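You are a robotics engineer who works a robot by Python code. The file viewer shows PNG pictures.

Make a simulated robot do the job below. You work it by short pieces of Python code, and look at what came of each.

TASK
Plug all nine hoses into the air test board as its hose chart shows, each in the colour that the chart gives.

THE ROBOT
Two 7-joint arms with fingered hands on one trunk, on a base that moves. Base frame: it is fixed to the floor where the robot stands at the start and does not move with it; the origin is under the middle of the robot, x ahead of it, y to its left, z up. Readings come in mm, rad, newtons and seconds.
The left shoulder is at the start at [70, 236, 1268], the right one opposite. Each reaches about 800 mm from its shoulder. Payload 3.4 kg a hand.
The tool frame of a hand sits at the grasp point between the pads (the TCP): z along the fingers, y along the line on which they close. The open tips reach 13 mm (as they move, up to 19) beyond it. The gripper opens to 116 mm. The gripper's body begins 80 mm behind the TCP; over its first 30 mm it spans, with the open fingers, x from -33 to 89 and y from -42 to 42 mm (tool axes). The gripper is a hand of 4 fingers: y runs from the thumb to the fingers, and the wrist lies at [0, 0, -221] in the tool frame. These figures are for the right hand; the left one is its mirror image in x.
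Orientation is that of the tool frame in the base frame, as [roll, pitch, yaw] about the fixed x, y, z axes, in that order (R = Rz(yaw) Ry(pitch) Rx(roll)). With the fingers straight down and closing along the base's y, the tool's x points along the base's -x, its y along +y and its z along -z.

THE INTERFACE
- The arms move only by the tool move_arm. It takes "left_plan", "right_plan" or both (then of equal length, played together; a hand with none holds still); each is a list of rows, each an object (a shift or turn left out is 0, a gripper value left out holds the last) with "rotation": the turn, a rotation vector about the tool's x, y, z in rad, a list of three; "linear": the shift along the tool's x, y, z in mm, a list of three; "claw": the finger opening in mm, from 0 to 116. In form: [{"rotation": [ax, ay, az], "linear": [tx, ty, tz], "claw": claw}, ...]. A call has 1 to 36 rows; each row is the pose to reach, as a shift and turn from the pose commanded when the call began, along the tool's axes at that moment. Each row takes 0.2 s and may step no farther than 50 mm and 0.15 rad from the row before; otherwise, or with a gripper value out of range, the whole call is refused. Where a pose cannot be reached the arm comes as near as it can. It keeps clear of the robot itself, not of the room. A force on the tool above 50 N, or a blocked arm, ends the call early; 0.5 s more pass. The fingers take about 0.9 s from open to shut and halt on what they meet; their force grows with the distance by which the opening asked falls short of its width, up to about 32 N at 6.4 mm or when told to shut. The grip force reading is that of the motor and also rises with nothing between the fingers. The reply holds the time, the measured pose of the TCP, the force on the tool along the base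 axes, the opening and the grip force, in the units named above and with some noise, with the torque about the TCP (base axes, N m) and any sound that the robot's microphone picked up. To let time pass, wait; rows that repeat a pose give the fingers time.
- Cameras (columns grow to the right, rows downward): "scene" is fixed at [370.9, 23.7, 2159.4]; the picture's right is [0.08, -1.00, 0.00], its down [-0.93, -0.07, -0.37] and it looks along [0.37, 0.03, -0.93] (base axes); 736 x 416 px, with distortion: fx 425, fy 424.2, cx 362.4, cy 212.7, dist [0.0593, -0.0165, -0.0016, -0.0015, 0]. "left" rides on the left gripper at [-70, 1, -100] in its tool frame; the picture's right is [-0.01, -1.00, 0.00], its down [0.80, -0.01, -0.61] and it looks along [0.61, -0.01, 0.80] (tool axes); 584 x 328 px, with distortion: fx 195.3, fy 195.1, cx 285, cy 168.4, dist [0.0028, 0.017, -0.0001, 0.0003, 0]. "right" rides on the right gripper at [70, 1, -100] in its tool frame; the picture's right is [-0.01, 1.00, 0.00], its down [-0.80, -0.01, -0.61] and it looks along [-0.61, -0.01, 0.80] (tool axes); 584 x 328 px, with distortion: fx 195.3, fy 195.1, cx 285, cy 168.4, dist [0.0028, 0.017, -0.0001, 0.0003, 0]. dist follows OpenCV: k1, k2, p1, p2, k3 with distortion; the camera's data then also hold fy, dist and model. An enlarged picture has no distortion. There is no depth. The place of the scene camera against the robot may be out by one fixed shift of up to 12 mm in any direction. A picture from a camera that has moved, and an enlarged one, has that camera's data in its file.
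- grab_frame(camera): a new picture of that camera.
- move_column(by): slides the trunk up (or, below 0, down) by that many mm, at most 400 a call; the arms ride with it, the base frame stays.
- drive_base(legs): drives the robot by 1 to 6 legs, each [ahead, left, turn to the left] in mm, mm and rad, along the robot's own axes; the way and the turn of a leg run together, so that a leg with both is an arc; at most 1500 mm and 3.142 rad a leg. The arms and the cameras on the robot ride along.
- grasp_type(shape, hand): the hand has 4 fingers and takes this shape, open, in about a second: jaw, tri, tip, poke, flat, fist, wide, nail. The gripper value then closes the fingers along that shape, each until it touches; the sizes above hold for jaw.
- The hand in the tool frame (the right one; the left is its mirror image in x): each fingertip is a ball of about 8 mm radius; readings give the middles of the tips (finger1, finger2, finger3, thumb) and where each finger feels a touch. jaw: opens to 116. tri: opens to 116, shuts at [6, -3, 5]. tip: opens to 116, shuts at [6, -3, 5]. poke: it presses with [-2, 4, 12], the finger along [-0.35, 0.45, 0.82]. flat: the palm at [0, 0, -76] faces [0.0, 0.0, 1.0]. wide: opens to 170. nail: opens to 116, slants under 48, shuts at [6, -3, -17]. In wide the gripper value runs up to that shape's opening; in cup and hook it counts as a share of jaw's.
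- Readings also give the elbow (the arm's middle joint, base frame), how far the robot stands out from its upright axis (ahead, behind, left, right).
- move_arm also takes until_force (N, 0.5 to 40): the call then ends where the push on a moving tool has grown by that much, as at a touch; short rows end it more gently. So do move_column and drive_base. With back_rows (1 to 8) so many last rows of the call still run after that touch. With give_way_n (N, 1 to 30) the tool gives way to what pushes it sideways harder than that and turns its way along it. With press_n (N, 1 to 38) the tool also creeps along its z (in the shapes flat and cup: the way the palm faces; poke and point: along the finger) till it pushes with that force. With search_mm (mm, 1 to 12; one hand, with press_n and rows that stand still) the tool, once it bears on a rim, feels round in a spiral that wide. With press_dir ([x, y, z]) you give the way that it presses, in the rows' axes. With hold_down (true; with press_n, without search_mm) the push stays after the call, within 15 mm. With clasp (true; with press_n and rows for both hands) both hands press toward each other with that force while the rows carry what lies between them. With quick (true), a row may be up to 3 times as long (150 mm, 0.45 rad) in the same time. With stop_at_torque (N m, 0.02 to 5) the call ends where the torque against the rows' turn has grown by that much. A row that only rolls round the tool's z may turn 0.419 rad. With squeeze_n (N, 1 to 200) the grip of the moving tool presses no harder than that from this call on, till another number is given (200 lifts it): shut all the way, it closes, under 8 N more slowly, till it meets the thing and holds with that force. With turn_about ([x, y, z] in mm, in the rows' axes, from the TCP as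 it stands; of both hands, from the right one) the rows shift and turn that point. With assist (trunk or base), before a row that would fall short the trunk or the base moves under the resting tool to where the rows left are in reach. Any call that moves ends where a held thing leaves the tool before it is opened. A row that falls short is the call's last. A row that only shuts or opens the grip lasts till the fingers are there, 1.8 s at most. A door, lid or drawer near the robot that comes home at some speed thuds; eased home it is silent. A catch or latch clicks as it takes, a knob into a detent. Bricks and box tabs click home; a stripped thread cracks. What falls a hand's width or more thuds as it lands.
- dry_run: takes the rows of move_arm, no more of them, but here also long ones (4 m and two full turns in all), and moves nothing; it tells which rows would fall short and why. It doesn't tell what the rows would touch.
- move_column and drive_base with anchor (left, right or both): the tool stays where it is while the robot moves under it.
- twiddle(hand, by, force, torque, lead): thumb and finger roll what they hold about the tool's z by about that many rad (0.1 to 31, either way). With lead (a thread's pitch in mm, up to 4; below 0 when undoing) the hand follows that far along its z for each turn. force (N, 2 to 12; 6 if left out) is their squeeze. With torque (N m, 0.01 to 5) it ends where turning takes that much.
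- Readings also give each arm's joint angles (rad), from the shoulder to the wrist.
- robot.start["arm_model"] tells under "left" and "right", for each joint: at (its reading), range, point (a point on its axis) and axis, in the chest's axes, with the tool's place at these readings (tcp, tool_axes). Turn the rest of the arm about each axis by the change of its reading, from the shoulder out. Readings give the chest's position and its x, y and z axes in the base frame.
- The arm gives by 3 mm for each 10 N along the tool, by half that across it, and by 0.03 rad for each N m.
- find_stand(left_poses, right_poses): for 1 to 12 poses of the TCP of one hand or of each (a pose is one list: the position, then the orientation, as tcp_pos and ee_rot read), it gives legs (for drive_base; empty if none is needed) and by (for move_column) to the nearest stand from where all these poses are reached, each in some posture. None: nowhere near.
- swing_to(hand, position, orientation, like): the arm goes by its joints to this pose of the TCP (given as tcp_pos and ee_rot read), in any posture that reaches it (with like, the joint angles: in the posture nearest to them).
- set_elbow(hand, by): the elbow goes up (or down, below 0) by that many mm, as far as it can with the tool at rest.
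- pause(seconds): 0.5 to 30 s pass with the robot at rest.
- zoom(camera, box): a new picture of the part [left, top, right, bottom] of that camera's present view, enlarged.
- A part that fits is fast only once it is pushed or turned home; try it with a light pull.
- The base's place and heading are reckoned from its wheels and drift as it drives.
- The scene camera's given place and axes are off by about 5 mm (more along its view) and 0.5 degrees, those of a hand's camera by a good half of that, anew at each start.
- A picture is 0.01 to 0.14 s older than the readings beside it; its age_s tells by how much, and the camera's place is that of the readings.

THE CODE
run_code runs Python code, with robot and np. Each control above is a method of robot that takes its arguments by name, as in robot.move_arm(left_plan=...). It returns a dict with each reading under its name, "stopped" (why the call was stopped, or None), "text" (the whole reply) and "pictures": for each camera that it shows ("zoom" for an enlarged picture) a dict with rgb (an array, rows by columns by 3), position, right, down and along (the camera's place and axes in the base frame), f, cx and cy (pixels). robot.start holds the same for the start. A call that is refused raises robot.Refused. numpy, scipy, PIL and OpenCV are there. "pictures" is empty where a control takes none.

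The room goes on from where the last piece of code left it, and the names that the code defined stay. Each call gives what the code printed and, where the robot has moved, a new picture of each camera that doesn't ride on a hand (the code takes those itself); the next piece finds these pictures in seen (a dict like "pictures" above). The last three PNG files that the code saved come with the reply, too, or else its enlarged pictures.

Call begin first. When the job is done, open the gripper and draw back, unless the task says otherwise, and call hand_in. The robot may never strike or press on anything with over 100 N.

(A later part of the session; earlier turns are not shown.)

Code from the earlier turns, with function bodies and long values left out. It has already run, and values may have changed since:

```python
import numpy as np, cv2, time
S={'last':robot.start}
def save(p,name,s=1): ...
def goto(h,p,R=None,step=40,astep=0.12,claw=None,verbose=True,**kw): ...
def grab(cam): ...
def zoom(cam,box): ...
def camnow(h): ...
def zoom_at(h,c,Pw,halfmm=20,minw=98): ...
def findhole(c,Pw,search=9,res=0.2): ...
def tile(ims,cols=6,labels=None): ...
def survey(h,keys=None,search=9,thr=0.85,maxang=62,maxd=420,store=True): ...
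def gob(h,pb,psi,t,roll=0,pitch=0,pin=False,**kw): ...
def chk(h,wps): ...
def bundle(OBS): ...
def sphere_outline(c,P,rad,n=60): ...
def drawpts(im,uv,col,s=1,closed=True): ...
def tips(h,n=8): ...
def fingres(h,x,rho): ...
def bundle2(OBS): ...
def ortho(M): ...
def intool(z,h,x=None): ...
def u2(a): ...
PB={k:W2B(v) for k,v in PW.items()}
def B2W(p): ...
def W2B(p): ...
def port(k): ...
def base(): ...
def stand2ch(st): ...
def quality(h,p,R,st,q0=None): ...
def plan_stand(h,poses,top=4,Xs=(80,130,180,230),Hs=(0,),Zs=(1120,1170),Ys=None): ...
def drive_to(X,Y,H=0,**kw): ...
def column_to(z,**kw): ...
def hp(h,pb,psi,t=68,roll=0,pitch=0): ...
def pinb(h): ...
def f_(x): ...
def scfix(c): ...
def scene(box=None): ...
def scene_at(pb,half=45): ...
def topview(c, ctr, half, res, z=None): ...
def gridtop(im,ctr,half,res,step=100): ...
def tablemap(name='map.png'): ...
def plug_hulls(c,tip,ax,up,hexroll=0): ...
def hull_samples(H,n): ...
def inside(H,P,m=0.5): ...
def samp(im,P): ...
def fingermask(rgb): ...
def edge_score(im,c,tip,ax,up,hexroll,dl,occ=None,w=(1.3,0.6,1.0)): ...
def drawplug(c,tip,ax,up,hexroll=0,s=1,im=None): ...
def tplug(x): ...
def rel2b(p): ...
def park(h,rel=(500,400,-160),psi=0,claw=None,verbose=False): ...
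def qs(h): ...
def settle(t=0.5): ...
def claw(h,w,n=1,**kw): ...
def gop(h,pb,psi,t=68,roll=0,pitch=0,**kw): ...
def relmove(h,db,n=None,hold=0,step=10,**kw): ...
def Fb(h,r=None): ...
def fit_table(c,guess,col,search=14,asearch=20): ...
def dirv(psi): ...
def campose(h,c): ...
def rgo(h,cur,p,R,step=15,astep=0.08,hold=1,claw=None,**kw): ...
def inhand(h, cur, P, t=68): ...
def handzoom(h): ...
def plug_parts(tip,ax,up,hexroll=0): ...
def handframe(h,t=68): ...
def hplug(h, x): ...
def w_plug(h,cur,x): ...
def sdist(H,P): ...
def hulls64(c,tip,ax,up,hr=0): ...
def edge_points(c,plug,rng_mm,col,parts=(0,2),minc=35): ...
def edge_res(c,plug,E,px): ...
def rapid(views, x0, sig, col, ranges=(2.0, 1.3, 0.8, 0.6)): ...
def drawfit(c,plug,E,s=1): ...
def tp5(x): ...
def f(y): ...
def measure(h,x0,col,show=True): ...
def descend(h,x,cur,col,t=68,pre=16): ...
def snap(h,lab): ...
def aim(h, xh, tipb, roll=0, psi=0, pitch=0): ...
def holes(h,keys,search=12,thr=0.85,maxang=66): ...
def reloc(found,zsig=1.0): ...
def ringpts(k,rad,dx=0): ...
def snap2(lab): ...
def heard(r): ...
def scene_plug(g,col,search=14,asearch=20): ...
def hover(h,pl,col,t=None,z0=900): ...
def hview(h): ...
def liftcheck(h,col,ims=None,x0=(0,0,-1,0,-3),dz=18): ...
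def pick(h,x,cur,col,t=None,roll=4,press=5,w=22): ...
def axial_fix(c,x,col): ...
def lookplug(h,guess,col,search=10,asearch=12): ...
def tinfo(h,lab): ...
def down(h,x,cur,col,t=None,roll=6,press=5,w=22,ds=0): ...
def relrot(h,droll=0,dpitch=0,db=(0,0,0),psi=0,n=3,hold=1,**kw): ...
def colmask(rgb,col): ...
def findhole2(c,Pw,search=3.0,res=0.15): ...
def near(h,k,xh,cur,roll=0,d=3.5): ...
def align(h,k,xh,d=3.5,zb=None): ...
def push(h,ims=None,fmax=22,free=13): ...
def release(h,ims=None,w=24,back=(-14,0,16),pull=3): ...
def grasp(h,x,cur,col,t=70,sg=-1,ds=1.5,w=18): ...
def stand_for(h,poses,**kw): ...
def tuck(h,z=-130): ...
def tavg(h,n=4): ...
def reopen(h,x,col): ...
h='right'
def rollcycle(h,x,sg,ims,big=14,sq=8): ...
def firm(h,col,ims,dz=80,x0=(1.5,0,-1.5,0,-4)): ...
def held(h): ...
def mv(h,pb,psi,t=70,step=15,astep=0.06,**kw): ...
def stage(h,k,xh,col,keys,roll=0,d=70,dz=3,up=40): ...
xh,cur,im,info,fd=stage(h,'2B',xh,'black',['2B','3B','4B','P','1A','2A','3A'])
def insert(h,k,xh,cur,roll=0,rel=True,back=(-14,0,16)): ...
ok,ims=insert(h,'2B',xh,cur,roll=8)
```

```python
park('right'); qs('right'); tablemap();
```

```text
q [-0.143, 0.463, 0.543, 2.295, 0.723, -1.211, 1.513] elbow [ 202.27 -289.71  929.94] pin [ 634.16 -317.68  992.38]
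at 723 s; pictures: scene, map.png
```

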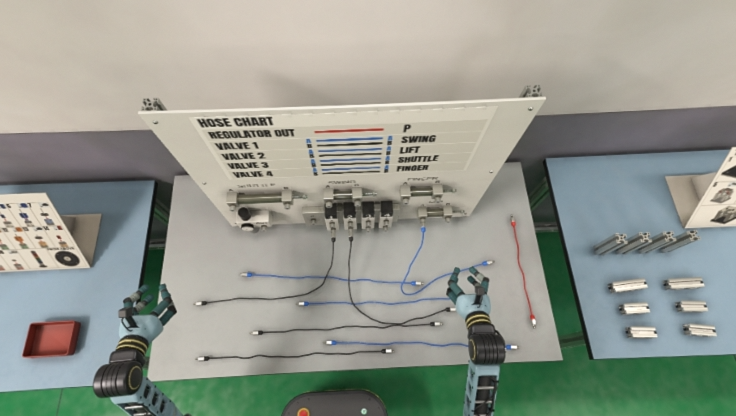

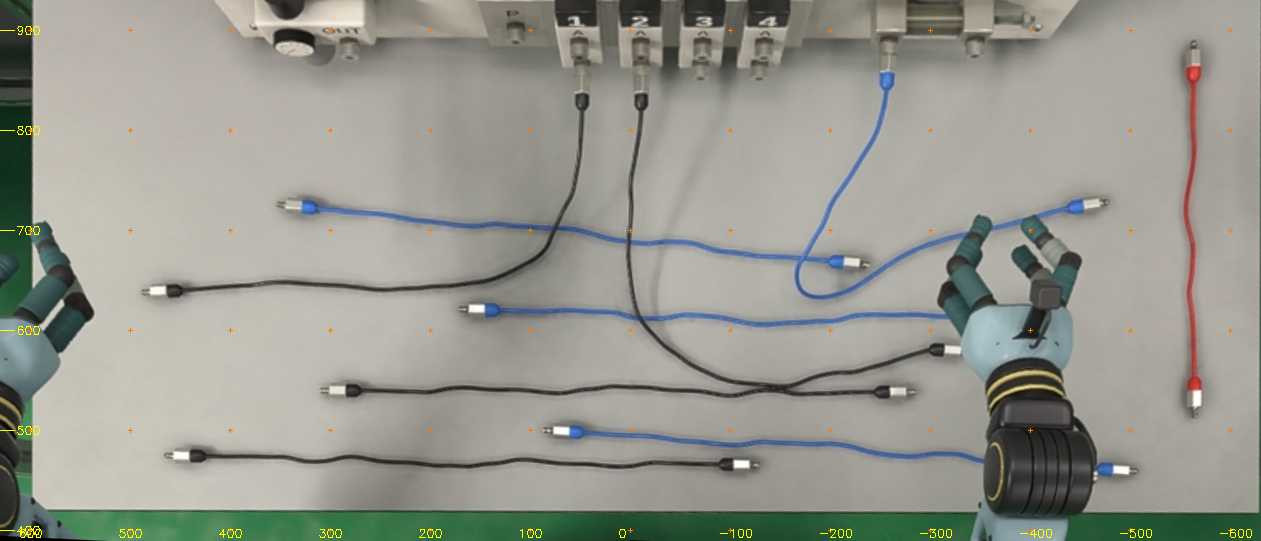

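```python
def grasp(h,pl,col,t=73,sg=-1,big=14,ds=1.5,z0=900,fresh=True):
    if fresh: x,im,cur=hover(h,pl,col,t,z0)
    else: x,cur=reopen(h,pl,col)
    x,ims=down(h,x,cur,col,t=t,roll=4*sg,ds=ds,press=5,w=18)
    im2=[]; rollcycle(h,x,sg,im2,big); ims+=[im2[0],im2[2],im2[-1]]
    return x,ims
h='left'
pl,im0=scene_plug((538,-265,-90),'black')
st=stand_for(h,[hp(h,(pl[0],pl[1],788),pl[2],73),hp(h,(pl[0],pl[1],900),pl[2],73),hp(h,PB['3B']-[10,0,0],0,68),hp(h,PB['3B']-[100,0,-30],0,68)],Xs=(100,130,160),Ys=(-350,-300,-250,-200))
tuck('right',-70)
drive_to(st[0],st[1]); column_to(st[3])
x,ims=grasp(h,pl,'black',sg=1)
save(tile(ims,4),'a.png')
```

```text
scene plug [ 537.45 -263.89  -94.84] 0.55
stand [ 100 -300    0 1170] score 0.60
base [ 101.38 -301.85    0.64 1171.3 ] None 
   q [0.192, 0.129, -0.03, 1.491, 1.421, -1.669, 0.08] elbow [251.67 -32.56 909.94] pin [ 540.27 -242.34  830.17]
   axial fix -1.0 (142)
look [ 541.38 -271.77  -89.56] 0.43
look2 [ 542.02 -271.4   -88.78] 0.45
down z=787.4 tips [[18.9, 17.1, 5.6], [18.7, -16.7, 5.3]] touch [None, [23.6, -18.5, 12.0]] Fz 4.6 gf 0.0 gap 18.6
sq tips [[19.0, 12.5, 4.1], [18.2, -14.4, 5.1]] touch [[21.0, 7.1, 4.9], [20.9, -11.2, 6.4]] Fz 4.2 gf 8.0 gap 3.2
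up tips [[18.8, 9.6, 3.9], [18.3, -12.0, 4.0]] touch [[18.6, 8.2, 3.9], [19.5, -7.0, 3.8]] Fz 0.6 gf 8.2 gap 3.5
tilt tips [[18.8, 9.6, 3.9], [18.3, -12.0, 4.0]] touch [[19.3, 8.8, 3.9], [19.3, -6.4, 3.5]] Fz 1.7 gf 8.1 gap 3.5
set tips [[18.8, 9.6, 3.9], [18.3, -12.0, 4.0]] touch [[18.7, 7.8, 3.4], [19.0, -7.2, 3.8]] Fz 4.9 gf 8.3 gap 3.5
0 tips [[18.8, 9.6, 3.9], [18.3, -12.0, 4.0]] touch [[18.6, 7.8, 5.0], [19.0, -7.7, 3.6]] Fz 8.0 gf 8.1 gap 3.1
1 tips [[18.8, 9.6, 3.9], [18.3, -12.0, 4.0]] touch [[18.2, 7.3, 4.2], [18.1, -6.6, 4.2]] Fz 7.7 gf 7.4 gap 3.0
2 tips [[18.8, 9.6, 3.9], [18.3, -12.0, 4.0]] touch [[19.7, 7.1, 5.5], [18.6, -7.1, 3.5]] Fz 9.1 gf 7.8 gap 3.0
at 753 s; pictures: scene, a.png
```

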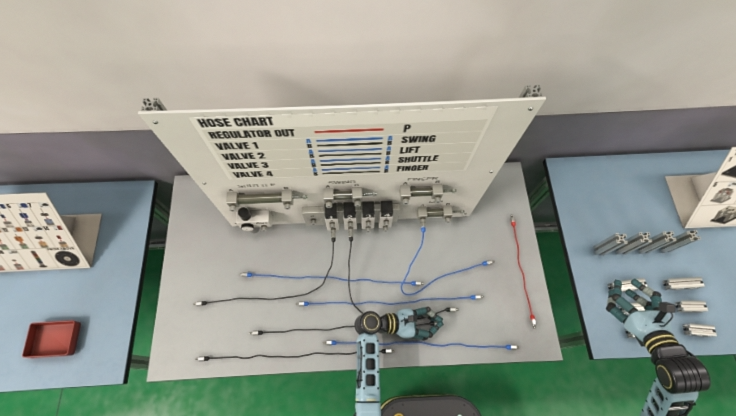

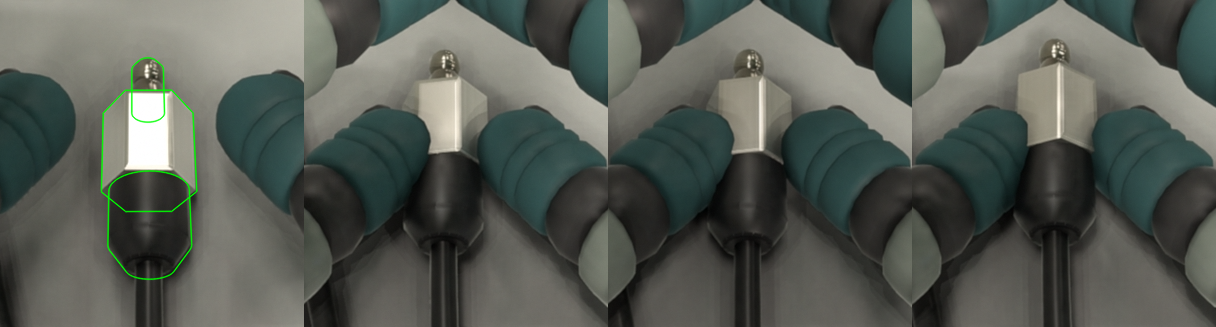

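```python
ims=[]; xh=firm(h,'black',ims,dz=90)
mv(h,(640,-150,930),-40)
xh,cur,im,info,fd=stage(h,'3B',xh,'black',['3B','4B','P','1A','2A','3A','4A'])
save(tile(ims+[im[:,140:444]],3),'a.png'); tablemap();
```

```text
up14 tips [[18.8, 9.6, 3.9], [19.1, -10.8, 3.5]] touch [[18.5, 8.0, 3.7], [17.1, -5.9, 5.0]] Fz 0.0 gf 13.8 gap 3.0
touch [19.13 17.87 13.67  3.93]
in hand [ 1.24  1.18 -0.88  0.73 -3.32] [(22, 29)] 0.019 [0.32 0.02 0.66 0.09 0.66]
   q [0.086, -0.105, 0.075, 1.759, 0.079, -0.599, 1.377] elbow [225.02 -89.89 902.14] pin [731.95 -67.32 861.71]
reloc ['3B', '4B', 'P', '1A', '2A', '3A', '4A'] [-1.34 -3.84  0.35] rms 0.33 org [-2.72  2.5   1.  ]
in hand [ 1.4   1.18 -0.92  1.26 -1.45] [(22, 29)] 0.016 [0.3  0.02 0.62 0.08 0.66]
at 774 s; pictures: scene, a.png, map.png
```

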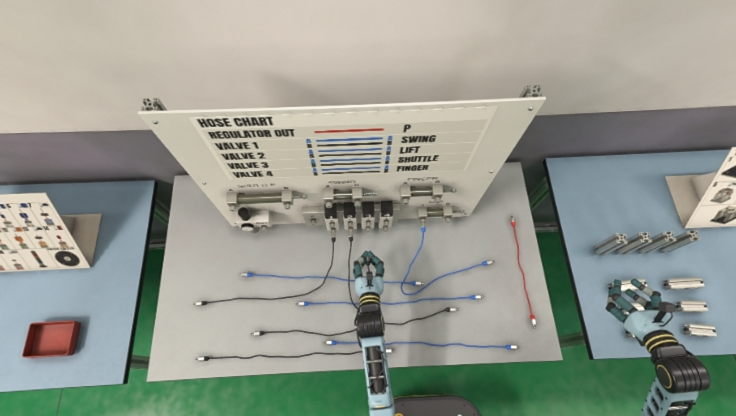

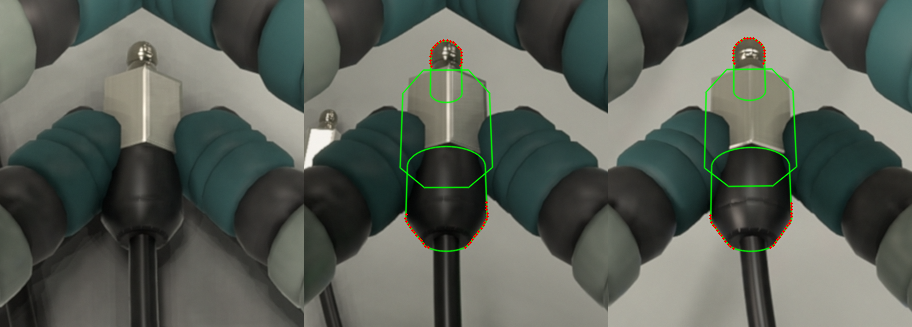

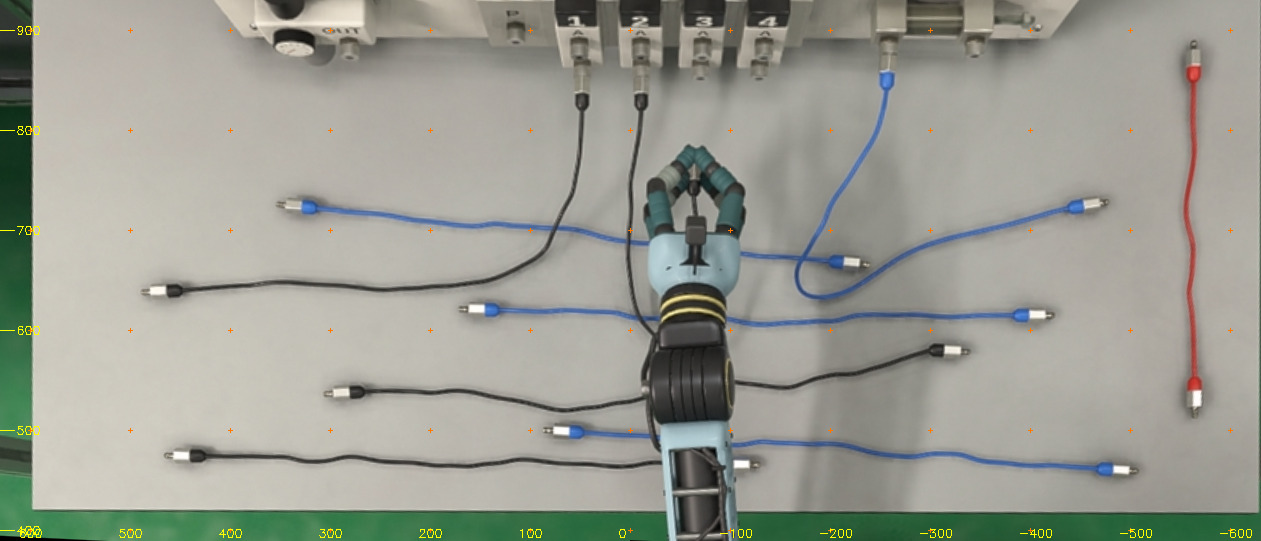

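```python
ok,ims=insert(h,'3B',xh,cur,roll=4)
if ok:
    r=relmove(h,[-50,0,90],step=15,until_force=4); print(r['stopped'])
    tuck('left',-90); tablemap();
save(tile(ims,4),'a.png')
```

```text
hole score 0.94 offset [ 0.33 -1.02  0.2 ]  by readings [-3.58 -0.47 -0.41]
in [ 7.04  0.72 -1.6 ] [-0.31 -0.06 -1.5 ] True []
  push [ 8.47  0.85 -1.9 ] [-1.82  0.73 -1.4 ] [[18.4, 7.5, 4.9], [19.3, -6.2, 4.1]] []
  push [9.51 0.   0.61] [-5.18 -0.36 -1.4 ] [[19.0, 8.2, 3.4], [17.8, -5.6, 4.2]] []
  push [10.87  0.04  0.31] [-6.28 -1.03 -2.4 ] [[18.1, 8.4, 2.9], [17.4, -5.6, 3.6]] []
  push [11.37  0.17  0.32] [-10.03   0.35  -1.2 ] [[19.3, 7.8, 2.1], [19.1, -5.1, 4.1]] []
  push [12.86 -1.25 -0.88] [-13.58   0.19  -1.6 ] [[18.8, 7.8, 3.4], [17.9, -5.9, 3.8]] []
  push [14.67 -0.17 -0.47] [-15.47  -0.38  -1.3 ] [[18.8, 7.9, 3.0], [18.0, -5.9, 3.9]] []
  push [14.69 -0.08 -0.18] [-18.06   0.65  -2.5 ] [[18.9, 8.5, 2.6], [19.3, -6.0, 3.7]] []
  push [15.64  0.02 -0.17] [-19.08   0.58  -2.5 ] [[19.2, 8.6, 2.6], [18.6, -6.6, 4.0]] []
  push [17.44 -0.11 -0.67] [-18.75   1.55  -1.7 ] [[19.1, 8.1, 2.5], [18.3, -7.0, 3.5]] []
NO SNAP
at 793 s; pictures: scene, a.png
```

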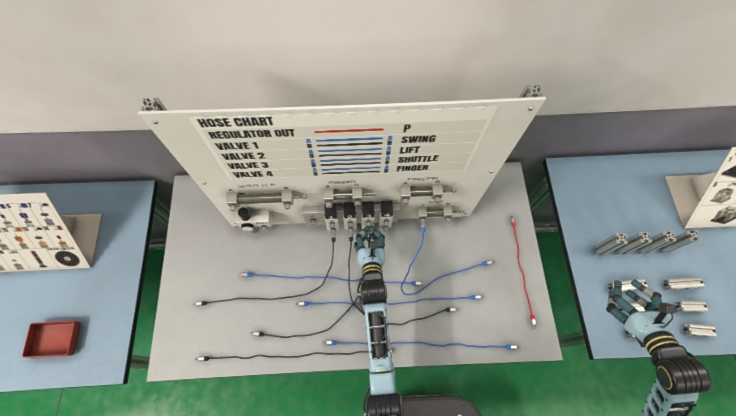

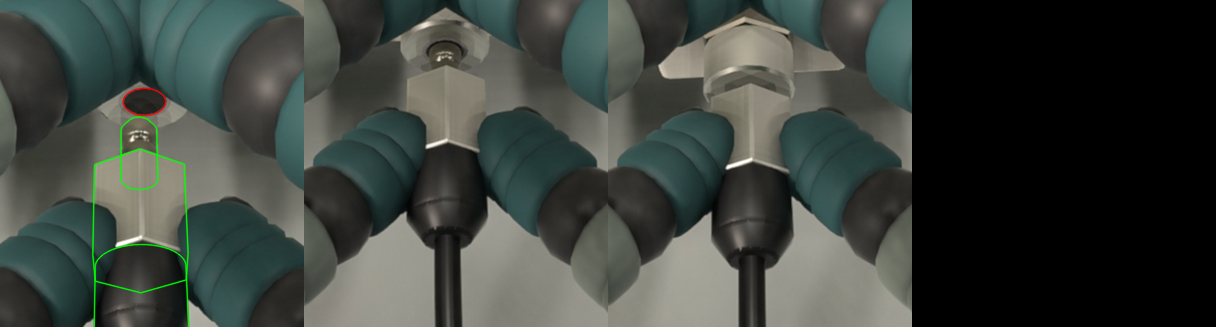

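```python
r=settle(); print(r['left_touch'],r['left_fingertips'],Fb(h),r['left_ft_torque'],r['left_gripper_force'])
z=zoom(h,[235,125,335,181]); save(z,'a.png',1.5)
```

```text
[None, [19.4, 7.9, 3.0], [18.6, -6.3, 3.5], None] [[-18.3, 4.9, 2.9], [19.1, 9.2, 3.3], [19.0, -9.7, 4.6], [-19.0, -4.3, 2.7]] [-19.87   0.68  -2.1 ] [-0.06, 0.32, 0.02] 32.3
at 793 s; pictures: scene, a.png
```

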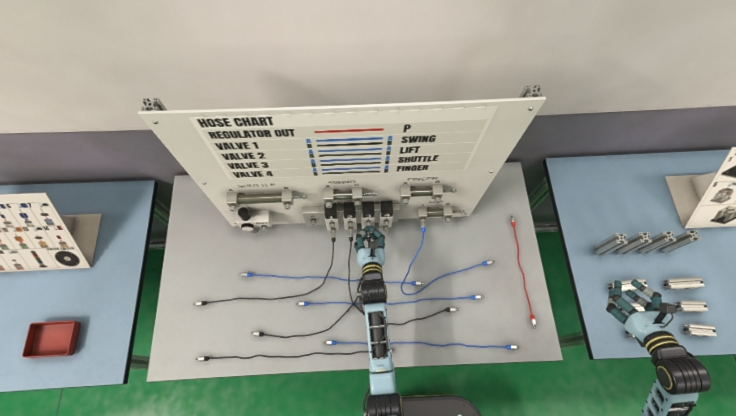

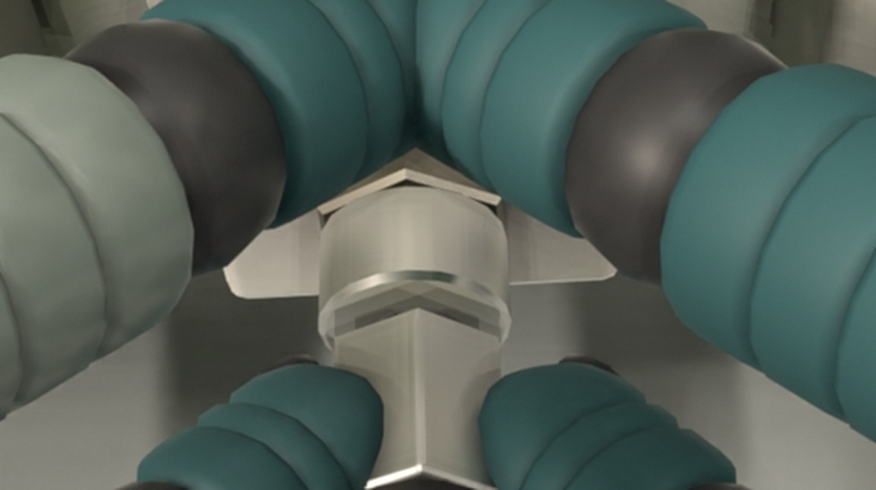

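```python
p0=pinb(h)
r=relmove(h,[3,0,0],n=1,hold=2); print(pinb(h)-p0,Fb(h),r['left_touch'],heard(r))
z=zoom(h,[235,135,335,191]); save(z,'a.png',1.2)
```

```text
[ 4.15 -0.33 -0.71] [-17.7    1.11  -2.7 ] [None, [19.1, 8.1, 2.7], [19.3, -6.4, 4.4], None] ['heard: snap']
at 794 s; pictures: scene, a.png
```

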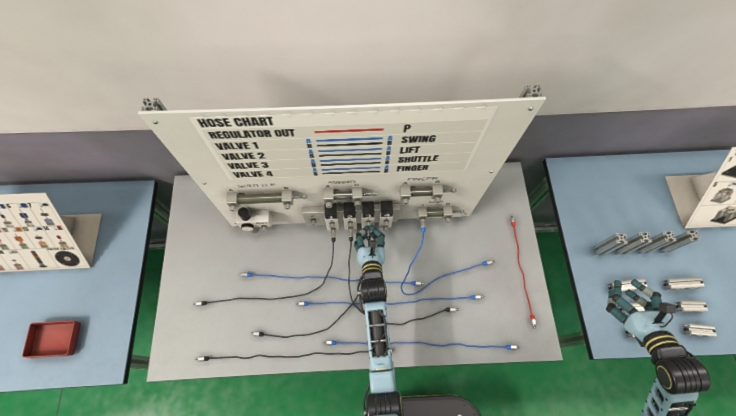

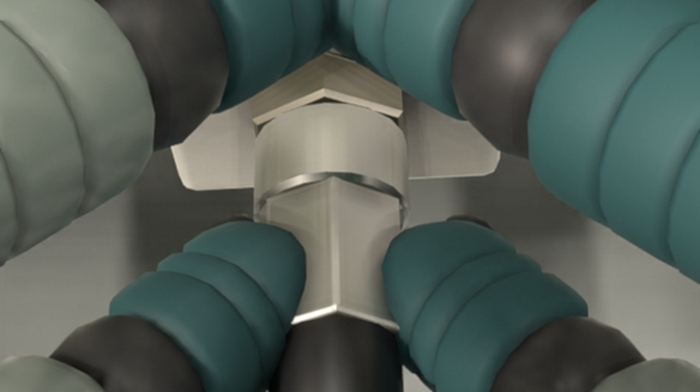

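```python
def snapped(r): return any('snap' in l or 'click' in l for l in heard(r))
def push(h,ims=None,fmax=24,free=13):
    p0=pinb(h)
    r=relmove(h,[free,0,0],step=0.7,until_force=4); dd=pinb(h)-p0; print('in',dd,Fb(h),bool(r['stopped']),heard(r))
    if ims is not None: ims.append(hview(h))
    if dd[0]<6.3: return False
    for d,n in ((5,4),(3,2),(3,1),(3,1),(3,1),(3,1)):
        r=relmove(h,[d,0,0],n=n,hold=2); t=r.get(h+'_touch') or [None]*4; print('  push',pinb(h)-p0,Fb(h),t,heard(r))
        if snapped(r): return True
        if Fb(h)[0]<-fmax or np.hypot(*Fb(h)[1:])>9 or r['stopped'] or (pinb(h)-p0)[0]>20 or t[0] or t[3]: break
    return False
ims=[]; release(h,ims)
r=relmove(h,[-50,0,90],step=15,until_force=4); print(r['stopped'])
tuck('left',-90); tablemap(); save(ims[0],'a.png')
```

```text
pull test F [ 4.39 -0.35 -3.2 ] moved [-0.1   0.03  0.1 ] []
back [ 0.1  -0.01  0.2 ] None []
None
at 809 s; pictures: scene, map.png, a.png
```

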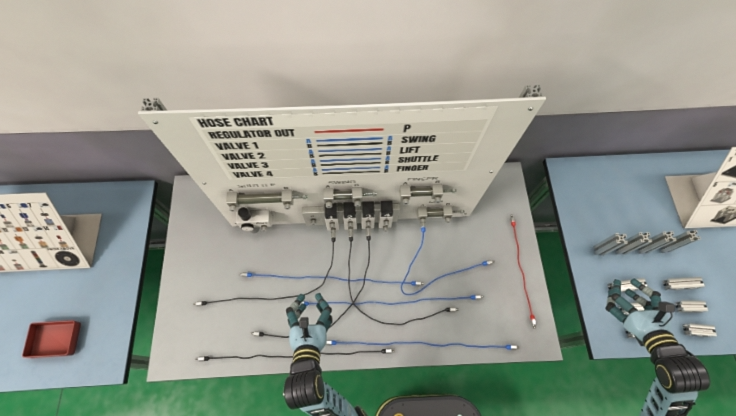

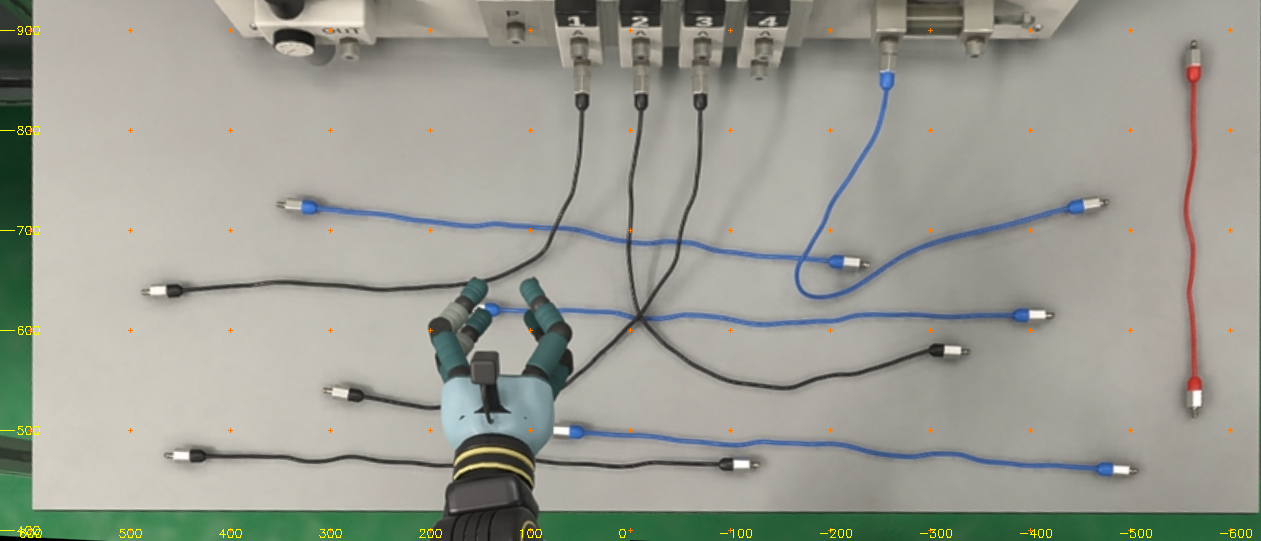

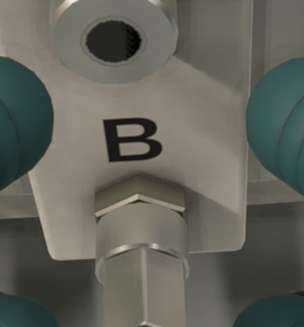

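```python
h='right'
pl,im0=scene_plug((475,445,90),'black')
st=stand_for(h,[hp(h,(pl[0],pl[1],788),pl[2],73),hp(h,(pl[0],pl[1],900),pl[2],73)],Xs=(60,100),Ys=(300,350,400))
drive_to(st[0],st[1]); column_to(st[3])
x,ims=grasp(h,pl,'black',sg=-1)
save(tile(ims,4),'a.png')
```

```text
scene plug [474.22 443.71  88.84] 0.67
stand [ 100  300    0 1170] score 0.58
base [ 107.79  311.2     0.76 1172.9 ] None 
right hand would fall short: row 1, 2, 3, 4, 5 (row 1: joint 4 at its end (1 is at the shoulder); short by 60.0 mm and 0.175 rad; another posture of the arm reaches the last pose; with assist the robot looks for a place from which the rows are in reach)
Traceback (most recent call last):
  File "code80", line 6, in <module>
    x,ims=grasp(h,pl,'black',sg=-1)
          ~~~~~^^^^^^^^^^^^^^^^^^^^
  File "code74", line 3, in grasp
    if fresh: x,im,cur=hover(h,pl,col,t,z0)
                       ~~~~~^^^^^^^^^^^^^^^
Exception: not reachable
at 812 s; pictures: scene, 1063_zoom.png
```

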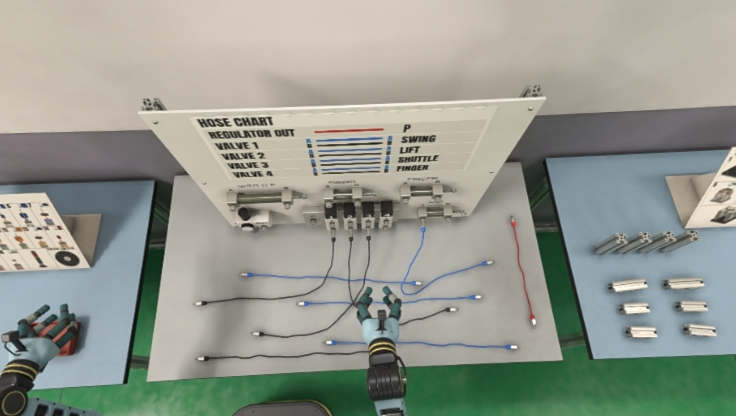

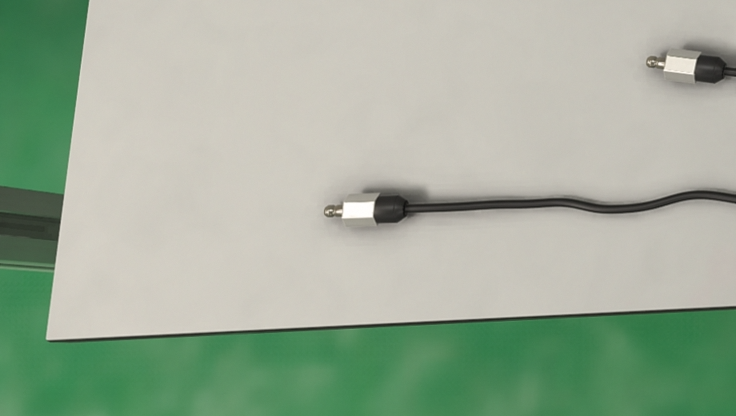

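```python
def ready(h,psi=0,rel=(590,270,-170)):
    sg=1 if h=='left' else -1; b=base()
    return mv(h,rel2b([rel[0],rel[1]*sg,rel[2]]),b[2]+psi,66,step=30,astep=0.1)
ready(h,10); mv(h,(600,300,950),55,step=30,astep=0.1)
x,ims=grasp(h,pl,'black',sg=-1)
save(tile(ims,4),'a.png')
```

```text
q [0.164, 0.344, -0.735, 1.778, 1.449, -0.864, 0.4] elbow [244.21   3.93 913.9 ] pin [472.56 419.63 830.03]
look [468.96 453.76  90.68] 0.37
look2 [469.33 452.73  90.7 ] 0.41
down z=786.9 tips [[-19.4, 17.1, 4.2], [-19.0, -16.8, 4.6]] touch [None, [-23.8, -18.2, 10.6]] Fz 1.7 gf 0.1 gap 17.4
sq tips [[-18.4, 13.0, 4.1], [-19.0, -13.0, 5.1]] touch [[-21.4, 8.1, 4.7], [-19.2, -8.5, 4.5]] Fz 3.1 gf 7.8 gap 3.3
up tips [[-18.4, 13.0, 4.1], [-19.2, -12.3, 3.6]] touch [[-20.1, 8.0, 3.7], [-19.1, -7.4, 4.0]] Fz 0.3 gf 7.8 gap 3.1
tilt tips [[-18.4, 13.0, 4.1], [-19.2, -12.3, 3.6]] touch [[-20.2, 8.5, 3.4], [-19.6, -7.0, 4.9]] Fz 0.1 gf 8.0 gap 3.1
set tips [[-18.4, 13.0, 4.1], [-19.2, -12.3, 3.6]] touch [[-20.7, 8.0, 3.4], [-18.9, -7.1, 4.2]] Fz 4.9 gf 8.1 gap 3.1
0 tips [[-18.4, 13.0, 4.1], [-19.2, -12.3, 3.6]] touch [[-19.6, 8.2, 3.5], [-18.0, -6.2, 3.2]] Fz 4.1 gf 7.9 gap 3.2
1 tips [[-18.4, 13.0, 4.1], [-19.2, -12.3, 3.6]] touch [[-19.1, 9.3, 6.0], [-17.7, -6.5, 4.3]] Fz 7.2 gf 8.2 gap 3.2
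2 tips [[-18.4, 13.0, 4.1], [-19.2, -12.3, 3.6]] touch [[-20.1, 9.5, 7.0], [-18.0, -5.9, 3.8]] Fz 10.0 gf 8.2 gap 3.2
at 843 s; pictures: scene, a.png
```

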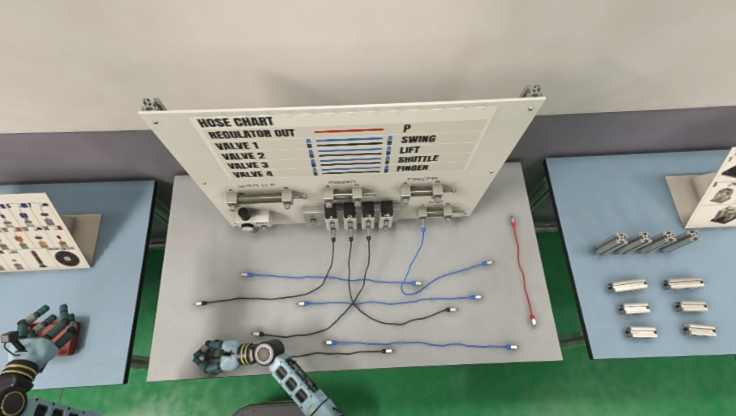

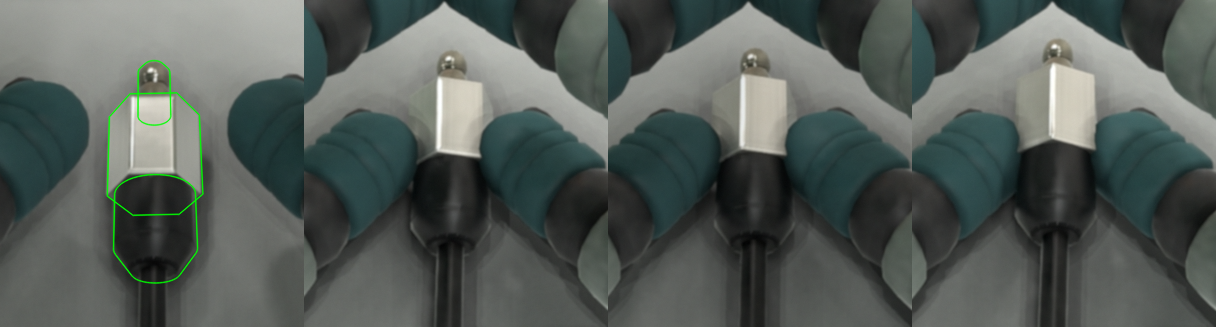

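```python
ims=[]; xh=firm(h,'black',ims,dz=80)
mv(h,(540,360,1000),70); column_to(1425); mv(h,(600,260,1420),40); print(held(h))
drive_to(90,0); 
mv(h,(615,-480,1420),0); qs(h); settle(3); print(held(h))
save(grab('scene'),'s1.png')
mv(h,(615,-480,1320),0,step=8); settle(1)
mv(h,(615,-410,1285),0,step=8)
mv(h,(625,-310,1200),0,step=10)
print(chk(h,[hp(h,(640,-230,1125),0,70)]))
tablemap();
```

```text
up14 tips [[-18.4, 13.0, 4.1], [-18.9, -11.2, 4.9]] touch [[-18.2, 7.7, 4.5], [-18.2, -5.9, 4.0]] Fz -1.3 gf 14.1 gap 3.2
touch [19.17 17.67 13.63  4.02]
in hand [ 2.   -0.75 -0.97 -0.76 -3.39] [(15, 25)] 0.02 [0.29 0.03 0.6  0.1  0.6 ]
True
base [  88.05   -7.62    0.3  1422.6 ] None right_touch: [-, [-18.6, 8.3, 3.7], [-17.9, -5.7, 3.9], -]
   q [0.417, 0.717, 0.579, 2.014, 0.894, -1.475, 1.484] elbow [ 257.95 -431.26 1251.9 ] pin [ 615.57 -481.72 1418.1 ]
True
(True, 'every row is in reach')
at 891 s; pictures: scene, s1.png, map.png
```

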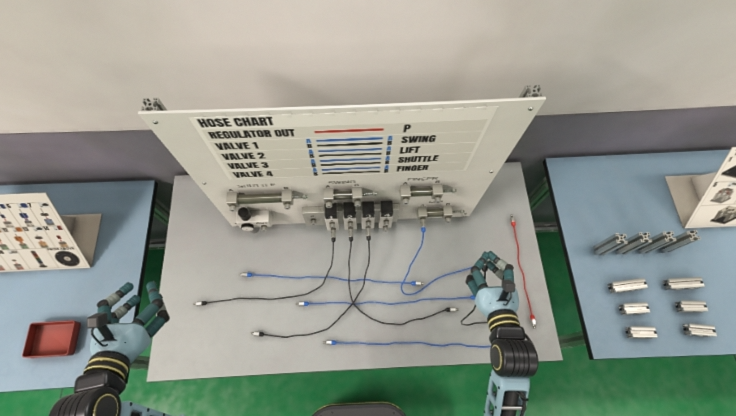

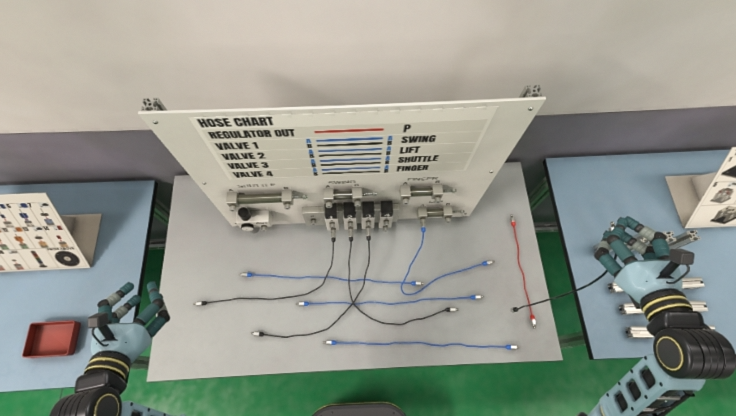

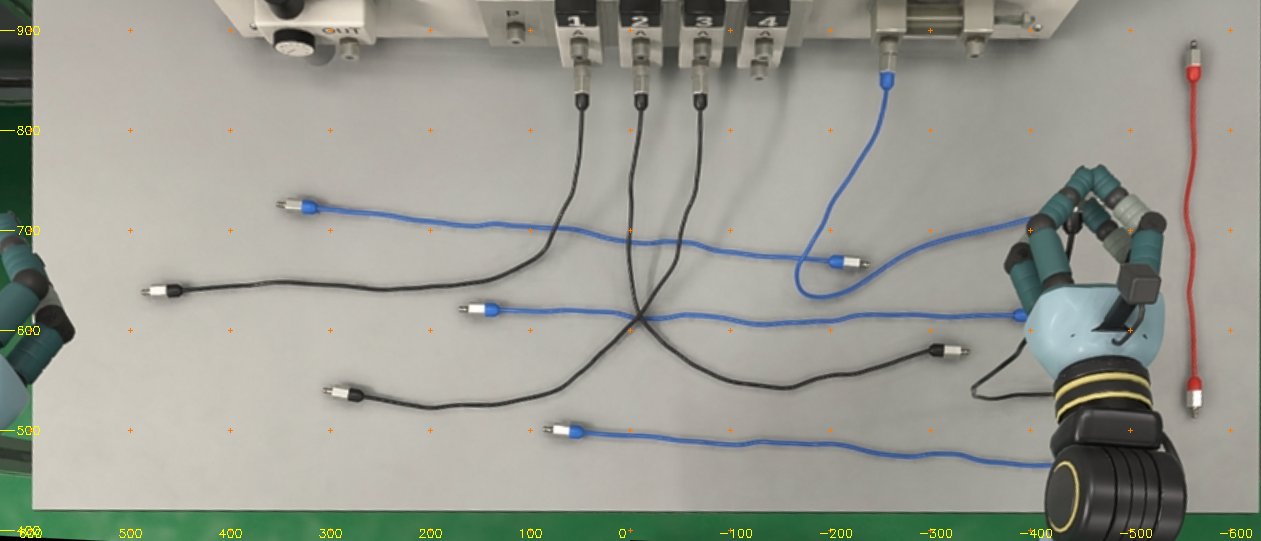

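```python
mv(h,(640,-230,1130),0,step=10)
mv(h,(660,-200,1200),0,step=12)
column_to(1170); drive_to(110,40); qs(h)
xh,cur,im,info,fd=stage(h,'4B',xh,'black',['4B','LiB','1A','2A','3A','4A'])
save(tile([im],1),'a.png'); tablemap();
```

```text
base [ 107.05   38.57    0.36 1171.3 ] None right_touch: [-, [-19.6, 7.4, 4.2], [-19.4, -6.6, 4.4], -]
   q [-0.016, -0.155, -0.066, 2.162, -0.15, -0.922, 1.532] elbow [ 202.29 -148.64  897.7 ] pin [ 680.76 -150.27  947.09]
   q [0.056, -0.152, -0.08, 1.761, -0.232, -0.583, 1.651] elbow [ 223.76 -151.03  901.9 ] pin [ 734.03 -124.35  860.76]
reloc ['4B', '1A', '2A', '3A', '4A'] [ 0.22 11.54 -0.89] rms 0.53 org [-3.93 13.98  0.12]
in hand [ 2.21 -0.82 -1.   -0.81  3.99] [(25, 34)] 0.024 [0.24 0.02 0.52 0.08 0.71]
at 906 s; pictures: scene, a.png, map.png
```

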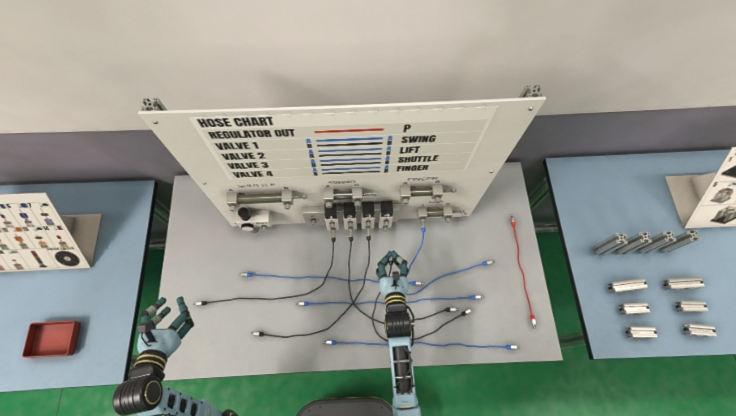

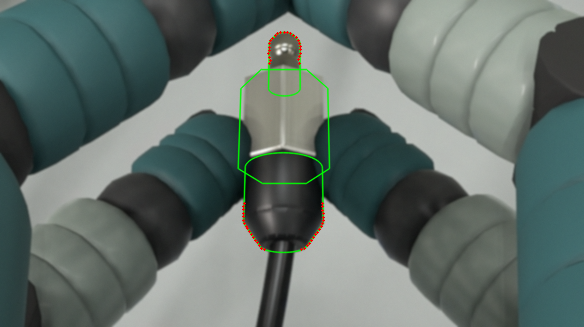

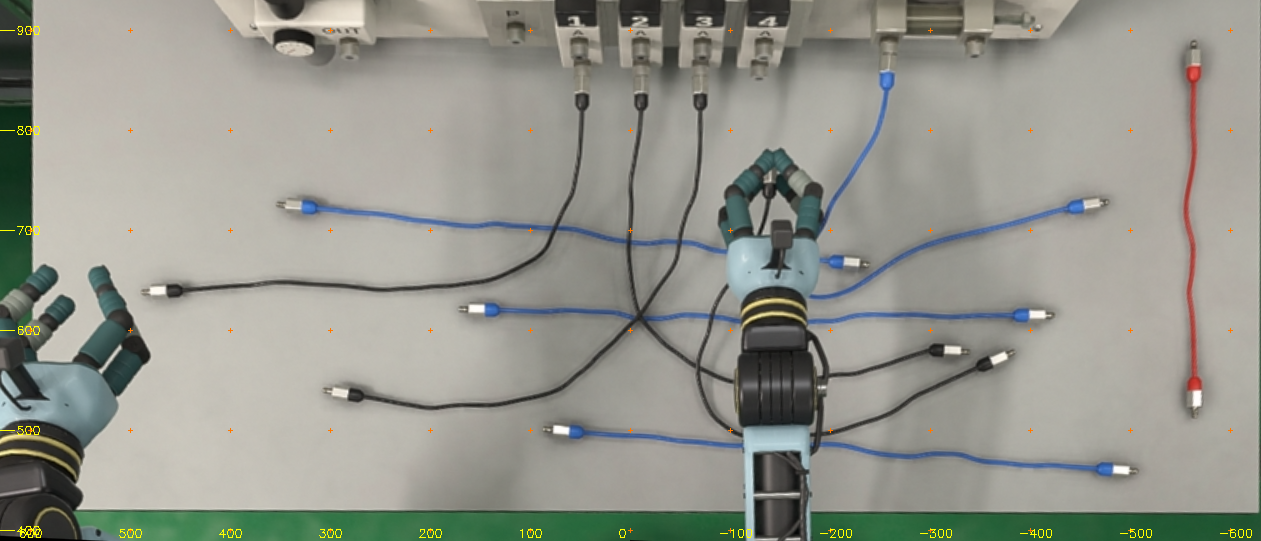

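```python
ok,ims=insert(h,'4B',xh,cur,roll=3)
if ok:
    r=relmove(h,[-50,0,90],step=15,until_force=4); print(r['stopped'])
    park(h,(500,480,-130)); tablemap();
save(tile(ims,4),'a.png')
```

```text
hole score 0.28 offset [ 0.08 -0.29  0.03]  by readings [-3.17 -0.74 -1.11]
in [10.65  0.86  1.11] [-1.65 -1.1  -0.7 ] True []
  push [12.65  1.31 -0.48] [-7.44 -1.49 -0.2 ] [None, [-18.9, 8.9, 3.4], [-18.9, -6.7, 3.3], None] []
  push [13.45  0.98  1.04] [-12.48  -1.46  -1.5 ] [None, [-19.3, 7.6, 4.2], [-18.7, -6.2, 4.5], None] []
  push [14.97  1.6   0.85] [-17.13   0.03  -1.7 ] [None, [-19.3, 7.7, 2.2], [-19.4, -6.2, 4.6], None] []
  push [19.42  0.94  0.35] [-14.53  -1.71  -2.4 ] [None, [-18.7, 8.7, 3.3], [-19.4, -6.0, 4.1], None] ['heard: snap']
snap
pull test F [ 5.51  0.52 -1.  ] moved [-0.27 -0.05 -0.01] []
back [-0.31  0.74 -0.6 ] None []
None
at 935 s; pictures: scene, map.png, a.png
```

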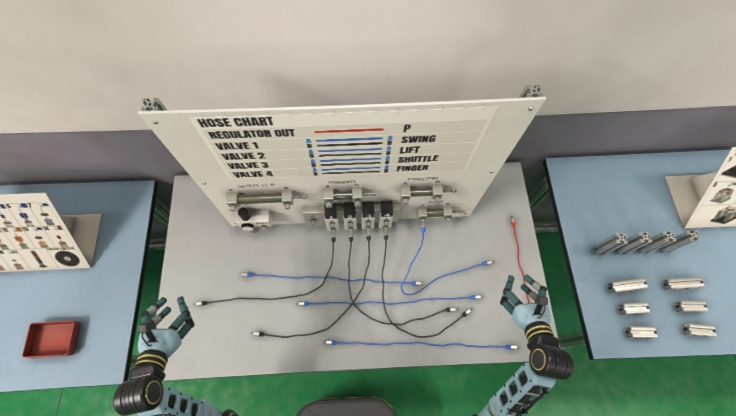

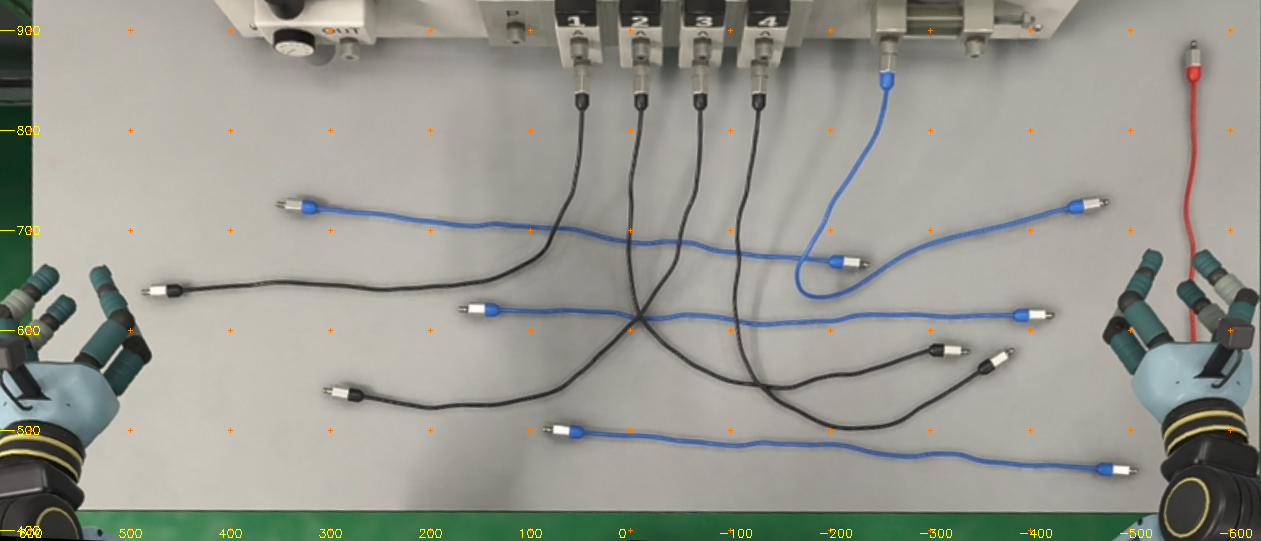

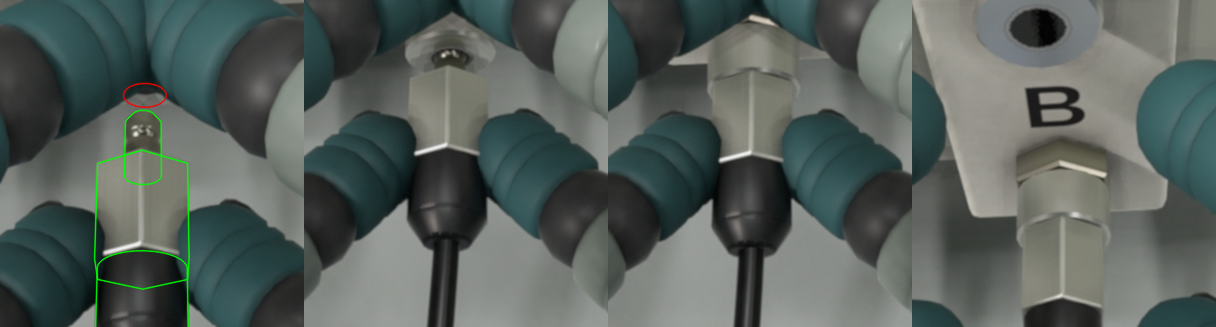

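```python
h='right'
pl,im0=scene_plug((724,332,84),'blue')
st=stand_for(h,[hp(h,(pl[0],pl[1],788),pl[2],73),hp(h,(pl[0],pl[1],920),pl[2],73)],Xs=(200,230),Ys=(240,280,320),Zs=(1140,))
tuck('left',-40); park('right',(500,330,-130))
drive_to(st[0],st[1]); column_to(st[3])
mv(h,(720,200,990),50,step=30,astep=0.1)
x,ims=grasp(h,pl,'blue',sg=-1,z0=930)
save(tile(ims,4),'a.png')
```

```text
scene plug [723.67 331.82  84.4 ] 0.59
stand [ 230  280    0 1140] score 0.60
base [ 233.07  291.07    0.3  1171.4 ] None 
   q [0.269, 0.066, -0.201, 1.504, 1.335, -1.344, 0.271] elbow [400.83  41.65 885.98] pin [721.78 309.56 827.11]
look [718.89 333.43  85.29] 0.45
look2 [718.9  333.95  85.23] 0.48
down z=786.9 tips [[-18.9, 17.6, 3.5], [-18.9, -16.7, 5.6]] touch [None, [-24.0, -18.9, 12.7]] Fz 4.1 gf 0.1 gap 17.4
sq tips [[-18.5, 12.5, 4.2], [-19.0, -14.1, 3.8]] touch [[-19.4, 7.7, 4.6], [-20.4, -10.2, 5.8]] Fz 4.1 gf 8.2 gap 1.7
up tips [[-18.5, 12.5, 4.2], [-18.2, -13.2, 3.6]] touch [[-20.1, 7.9, 4.8], [-18.9, -6.5, 3.8]] Fz -0.3 gf 8.1 gap 1.5
tilt tips [[-18.5, 12.5, 4.2], [-18.2, -13.2, 3.6]] touch [[-19.8, 7.2, 4.5], [-19.4, -7.9, 4.2]] Fz 0.1 gf 8.2 gap 1.5
set tips [[-18.5, 12.5, 4.2], [-18.2, -13.2, 3.6]] touch [[-19.8, 7.5, 4.8], [-18.9, -7.9, 4.2]] Fz 4.0 gf 8.2 gap 1.5
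0 tips [[-18.4, 12.5, 3.3], [-19.0, -12.4, 3.8]] touch [[-20.6, 8.7, 6.5], [-18.1, -6.8, 3.5]] Fz 3.8 gf 8.1 gap 1.4
1 tips [[-18.4, 12.5, 3.3], [-19.0, -12.4, 3.8]] touch [[-20.6, 8.9, 5.3], [-18.1, -8.0, 4.4]] Fz 6.2 gf 8.2 gap 1.4
2 tips [[-19.9, 12.0, 2.8], [-19.0, -12.4, 3.8]] touch [[-19.9, 7.8, 6.1], [-19.1, -7.8, 4.3]] Fz 8.5 gf 7.9 gap 1.4
at 969 s; pictures: scene, a.png
```

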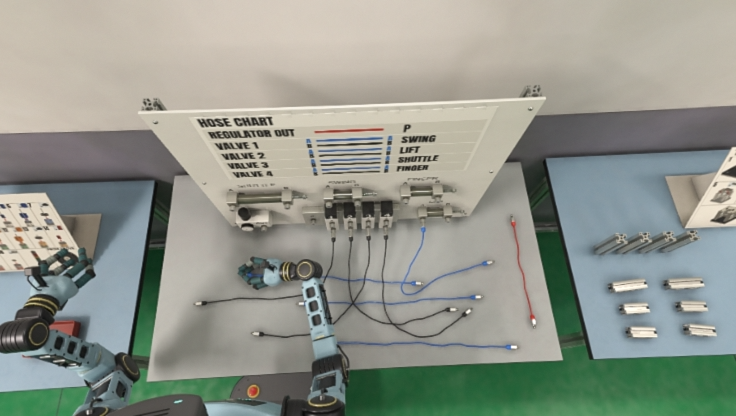

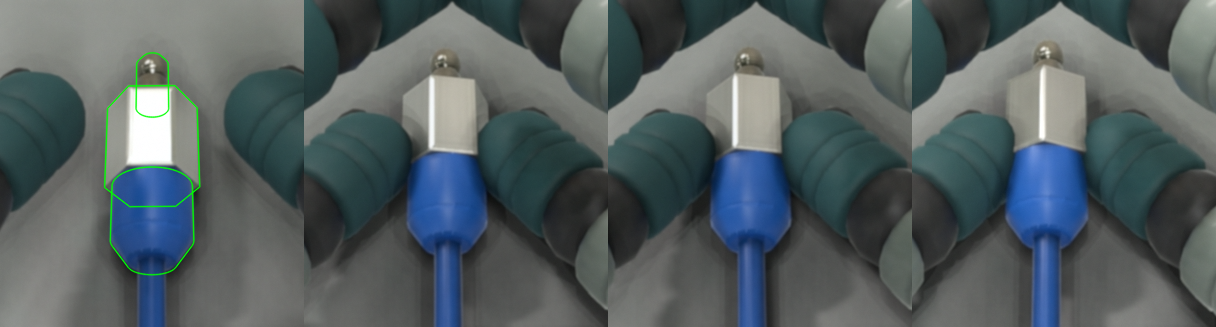

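```python
ims=[]; xh=firm(h,'blue',ims,dz=60)
mv(h,(730,430,900),85,step=10); mv(h,(720,450,1080),75,step=10); qs(h)
column_to(1425,until_force=4); print(S['last']['stopped'],Fb(h)); 
mv(h,(720,450,1420),60,step=10); print(held(h))
drive_to(140,370); qs(h)
mv(h,(650,500,1420),45); qs(h); settle(3)
tablemap();
```

```text
up14 tips [[-19.1, 11.1, 3.6], [-19.0, -12.4, 3.8]] touch [[-18.7, 6.3, 3.0], [-17.7, -7.6, 4.7]] Fz -0.5 gf 14.0 gap 1.5
touch [18.73 17.57 12.77  3.27]
in hand [ 1.82  0.39 -1.06 -0.46 -3.39] [(22, 30)] 0.051 [0.35 0.03 0.76 0.1  0.78]
   q [0.733, -0.171, -0.492, 1.751, 0.878, -1.325, 1.21] elbow [498.07 113.01 958.28] pin [ 719.95  450.98 1078.89]
None [-0.53 -0.24 -0.4 ]
True
base [ 140.67  371.5     0.01 1424.6 ] None right_touch: [-, [-19.4, 6.0, 3.6], [-19.0, -6.9, 2.7], -]
   q [0.846, -0.183, -0.581, 1.873, 0.588, -1.372, 1.599] elbow [ 420.5   196.81 1266.58] pin [ 628.65  525.86 1419.09]
   q [0.838, -0.182, -0.627, 1.932, 0.318, -1.431, 1.785] elbow [ 421.9   197.54 1266.28] pin [ 647.06  502.61 1420.59]
at 1018 s; pictures: scene, map.png
```

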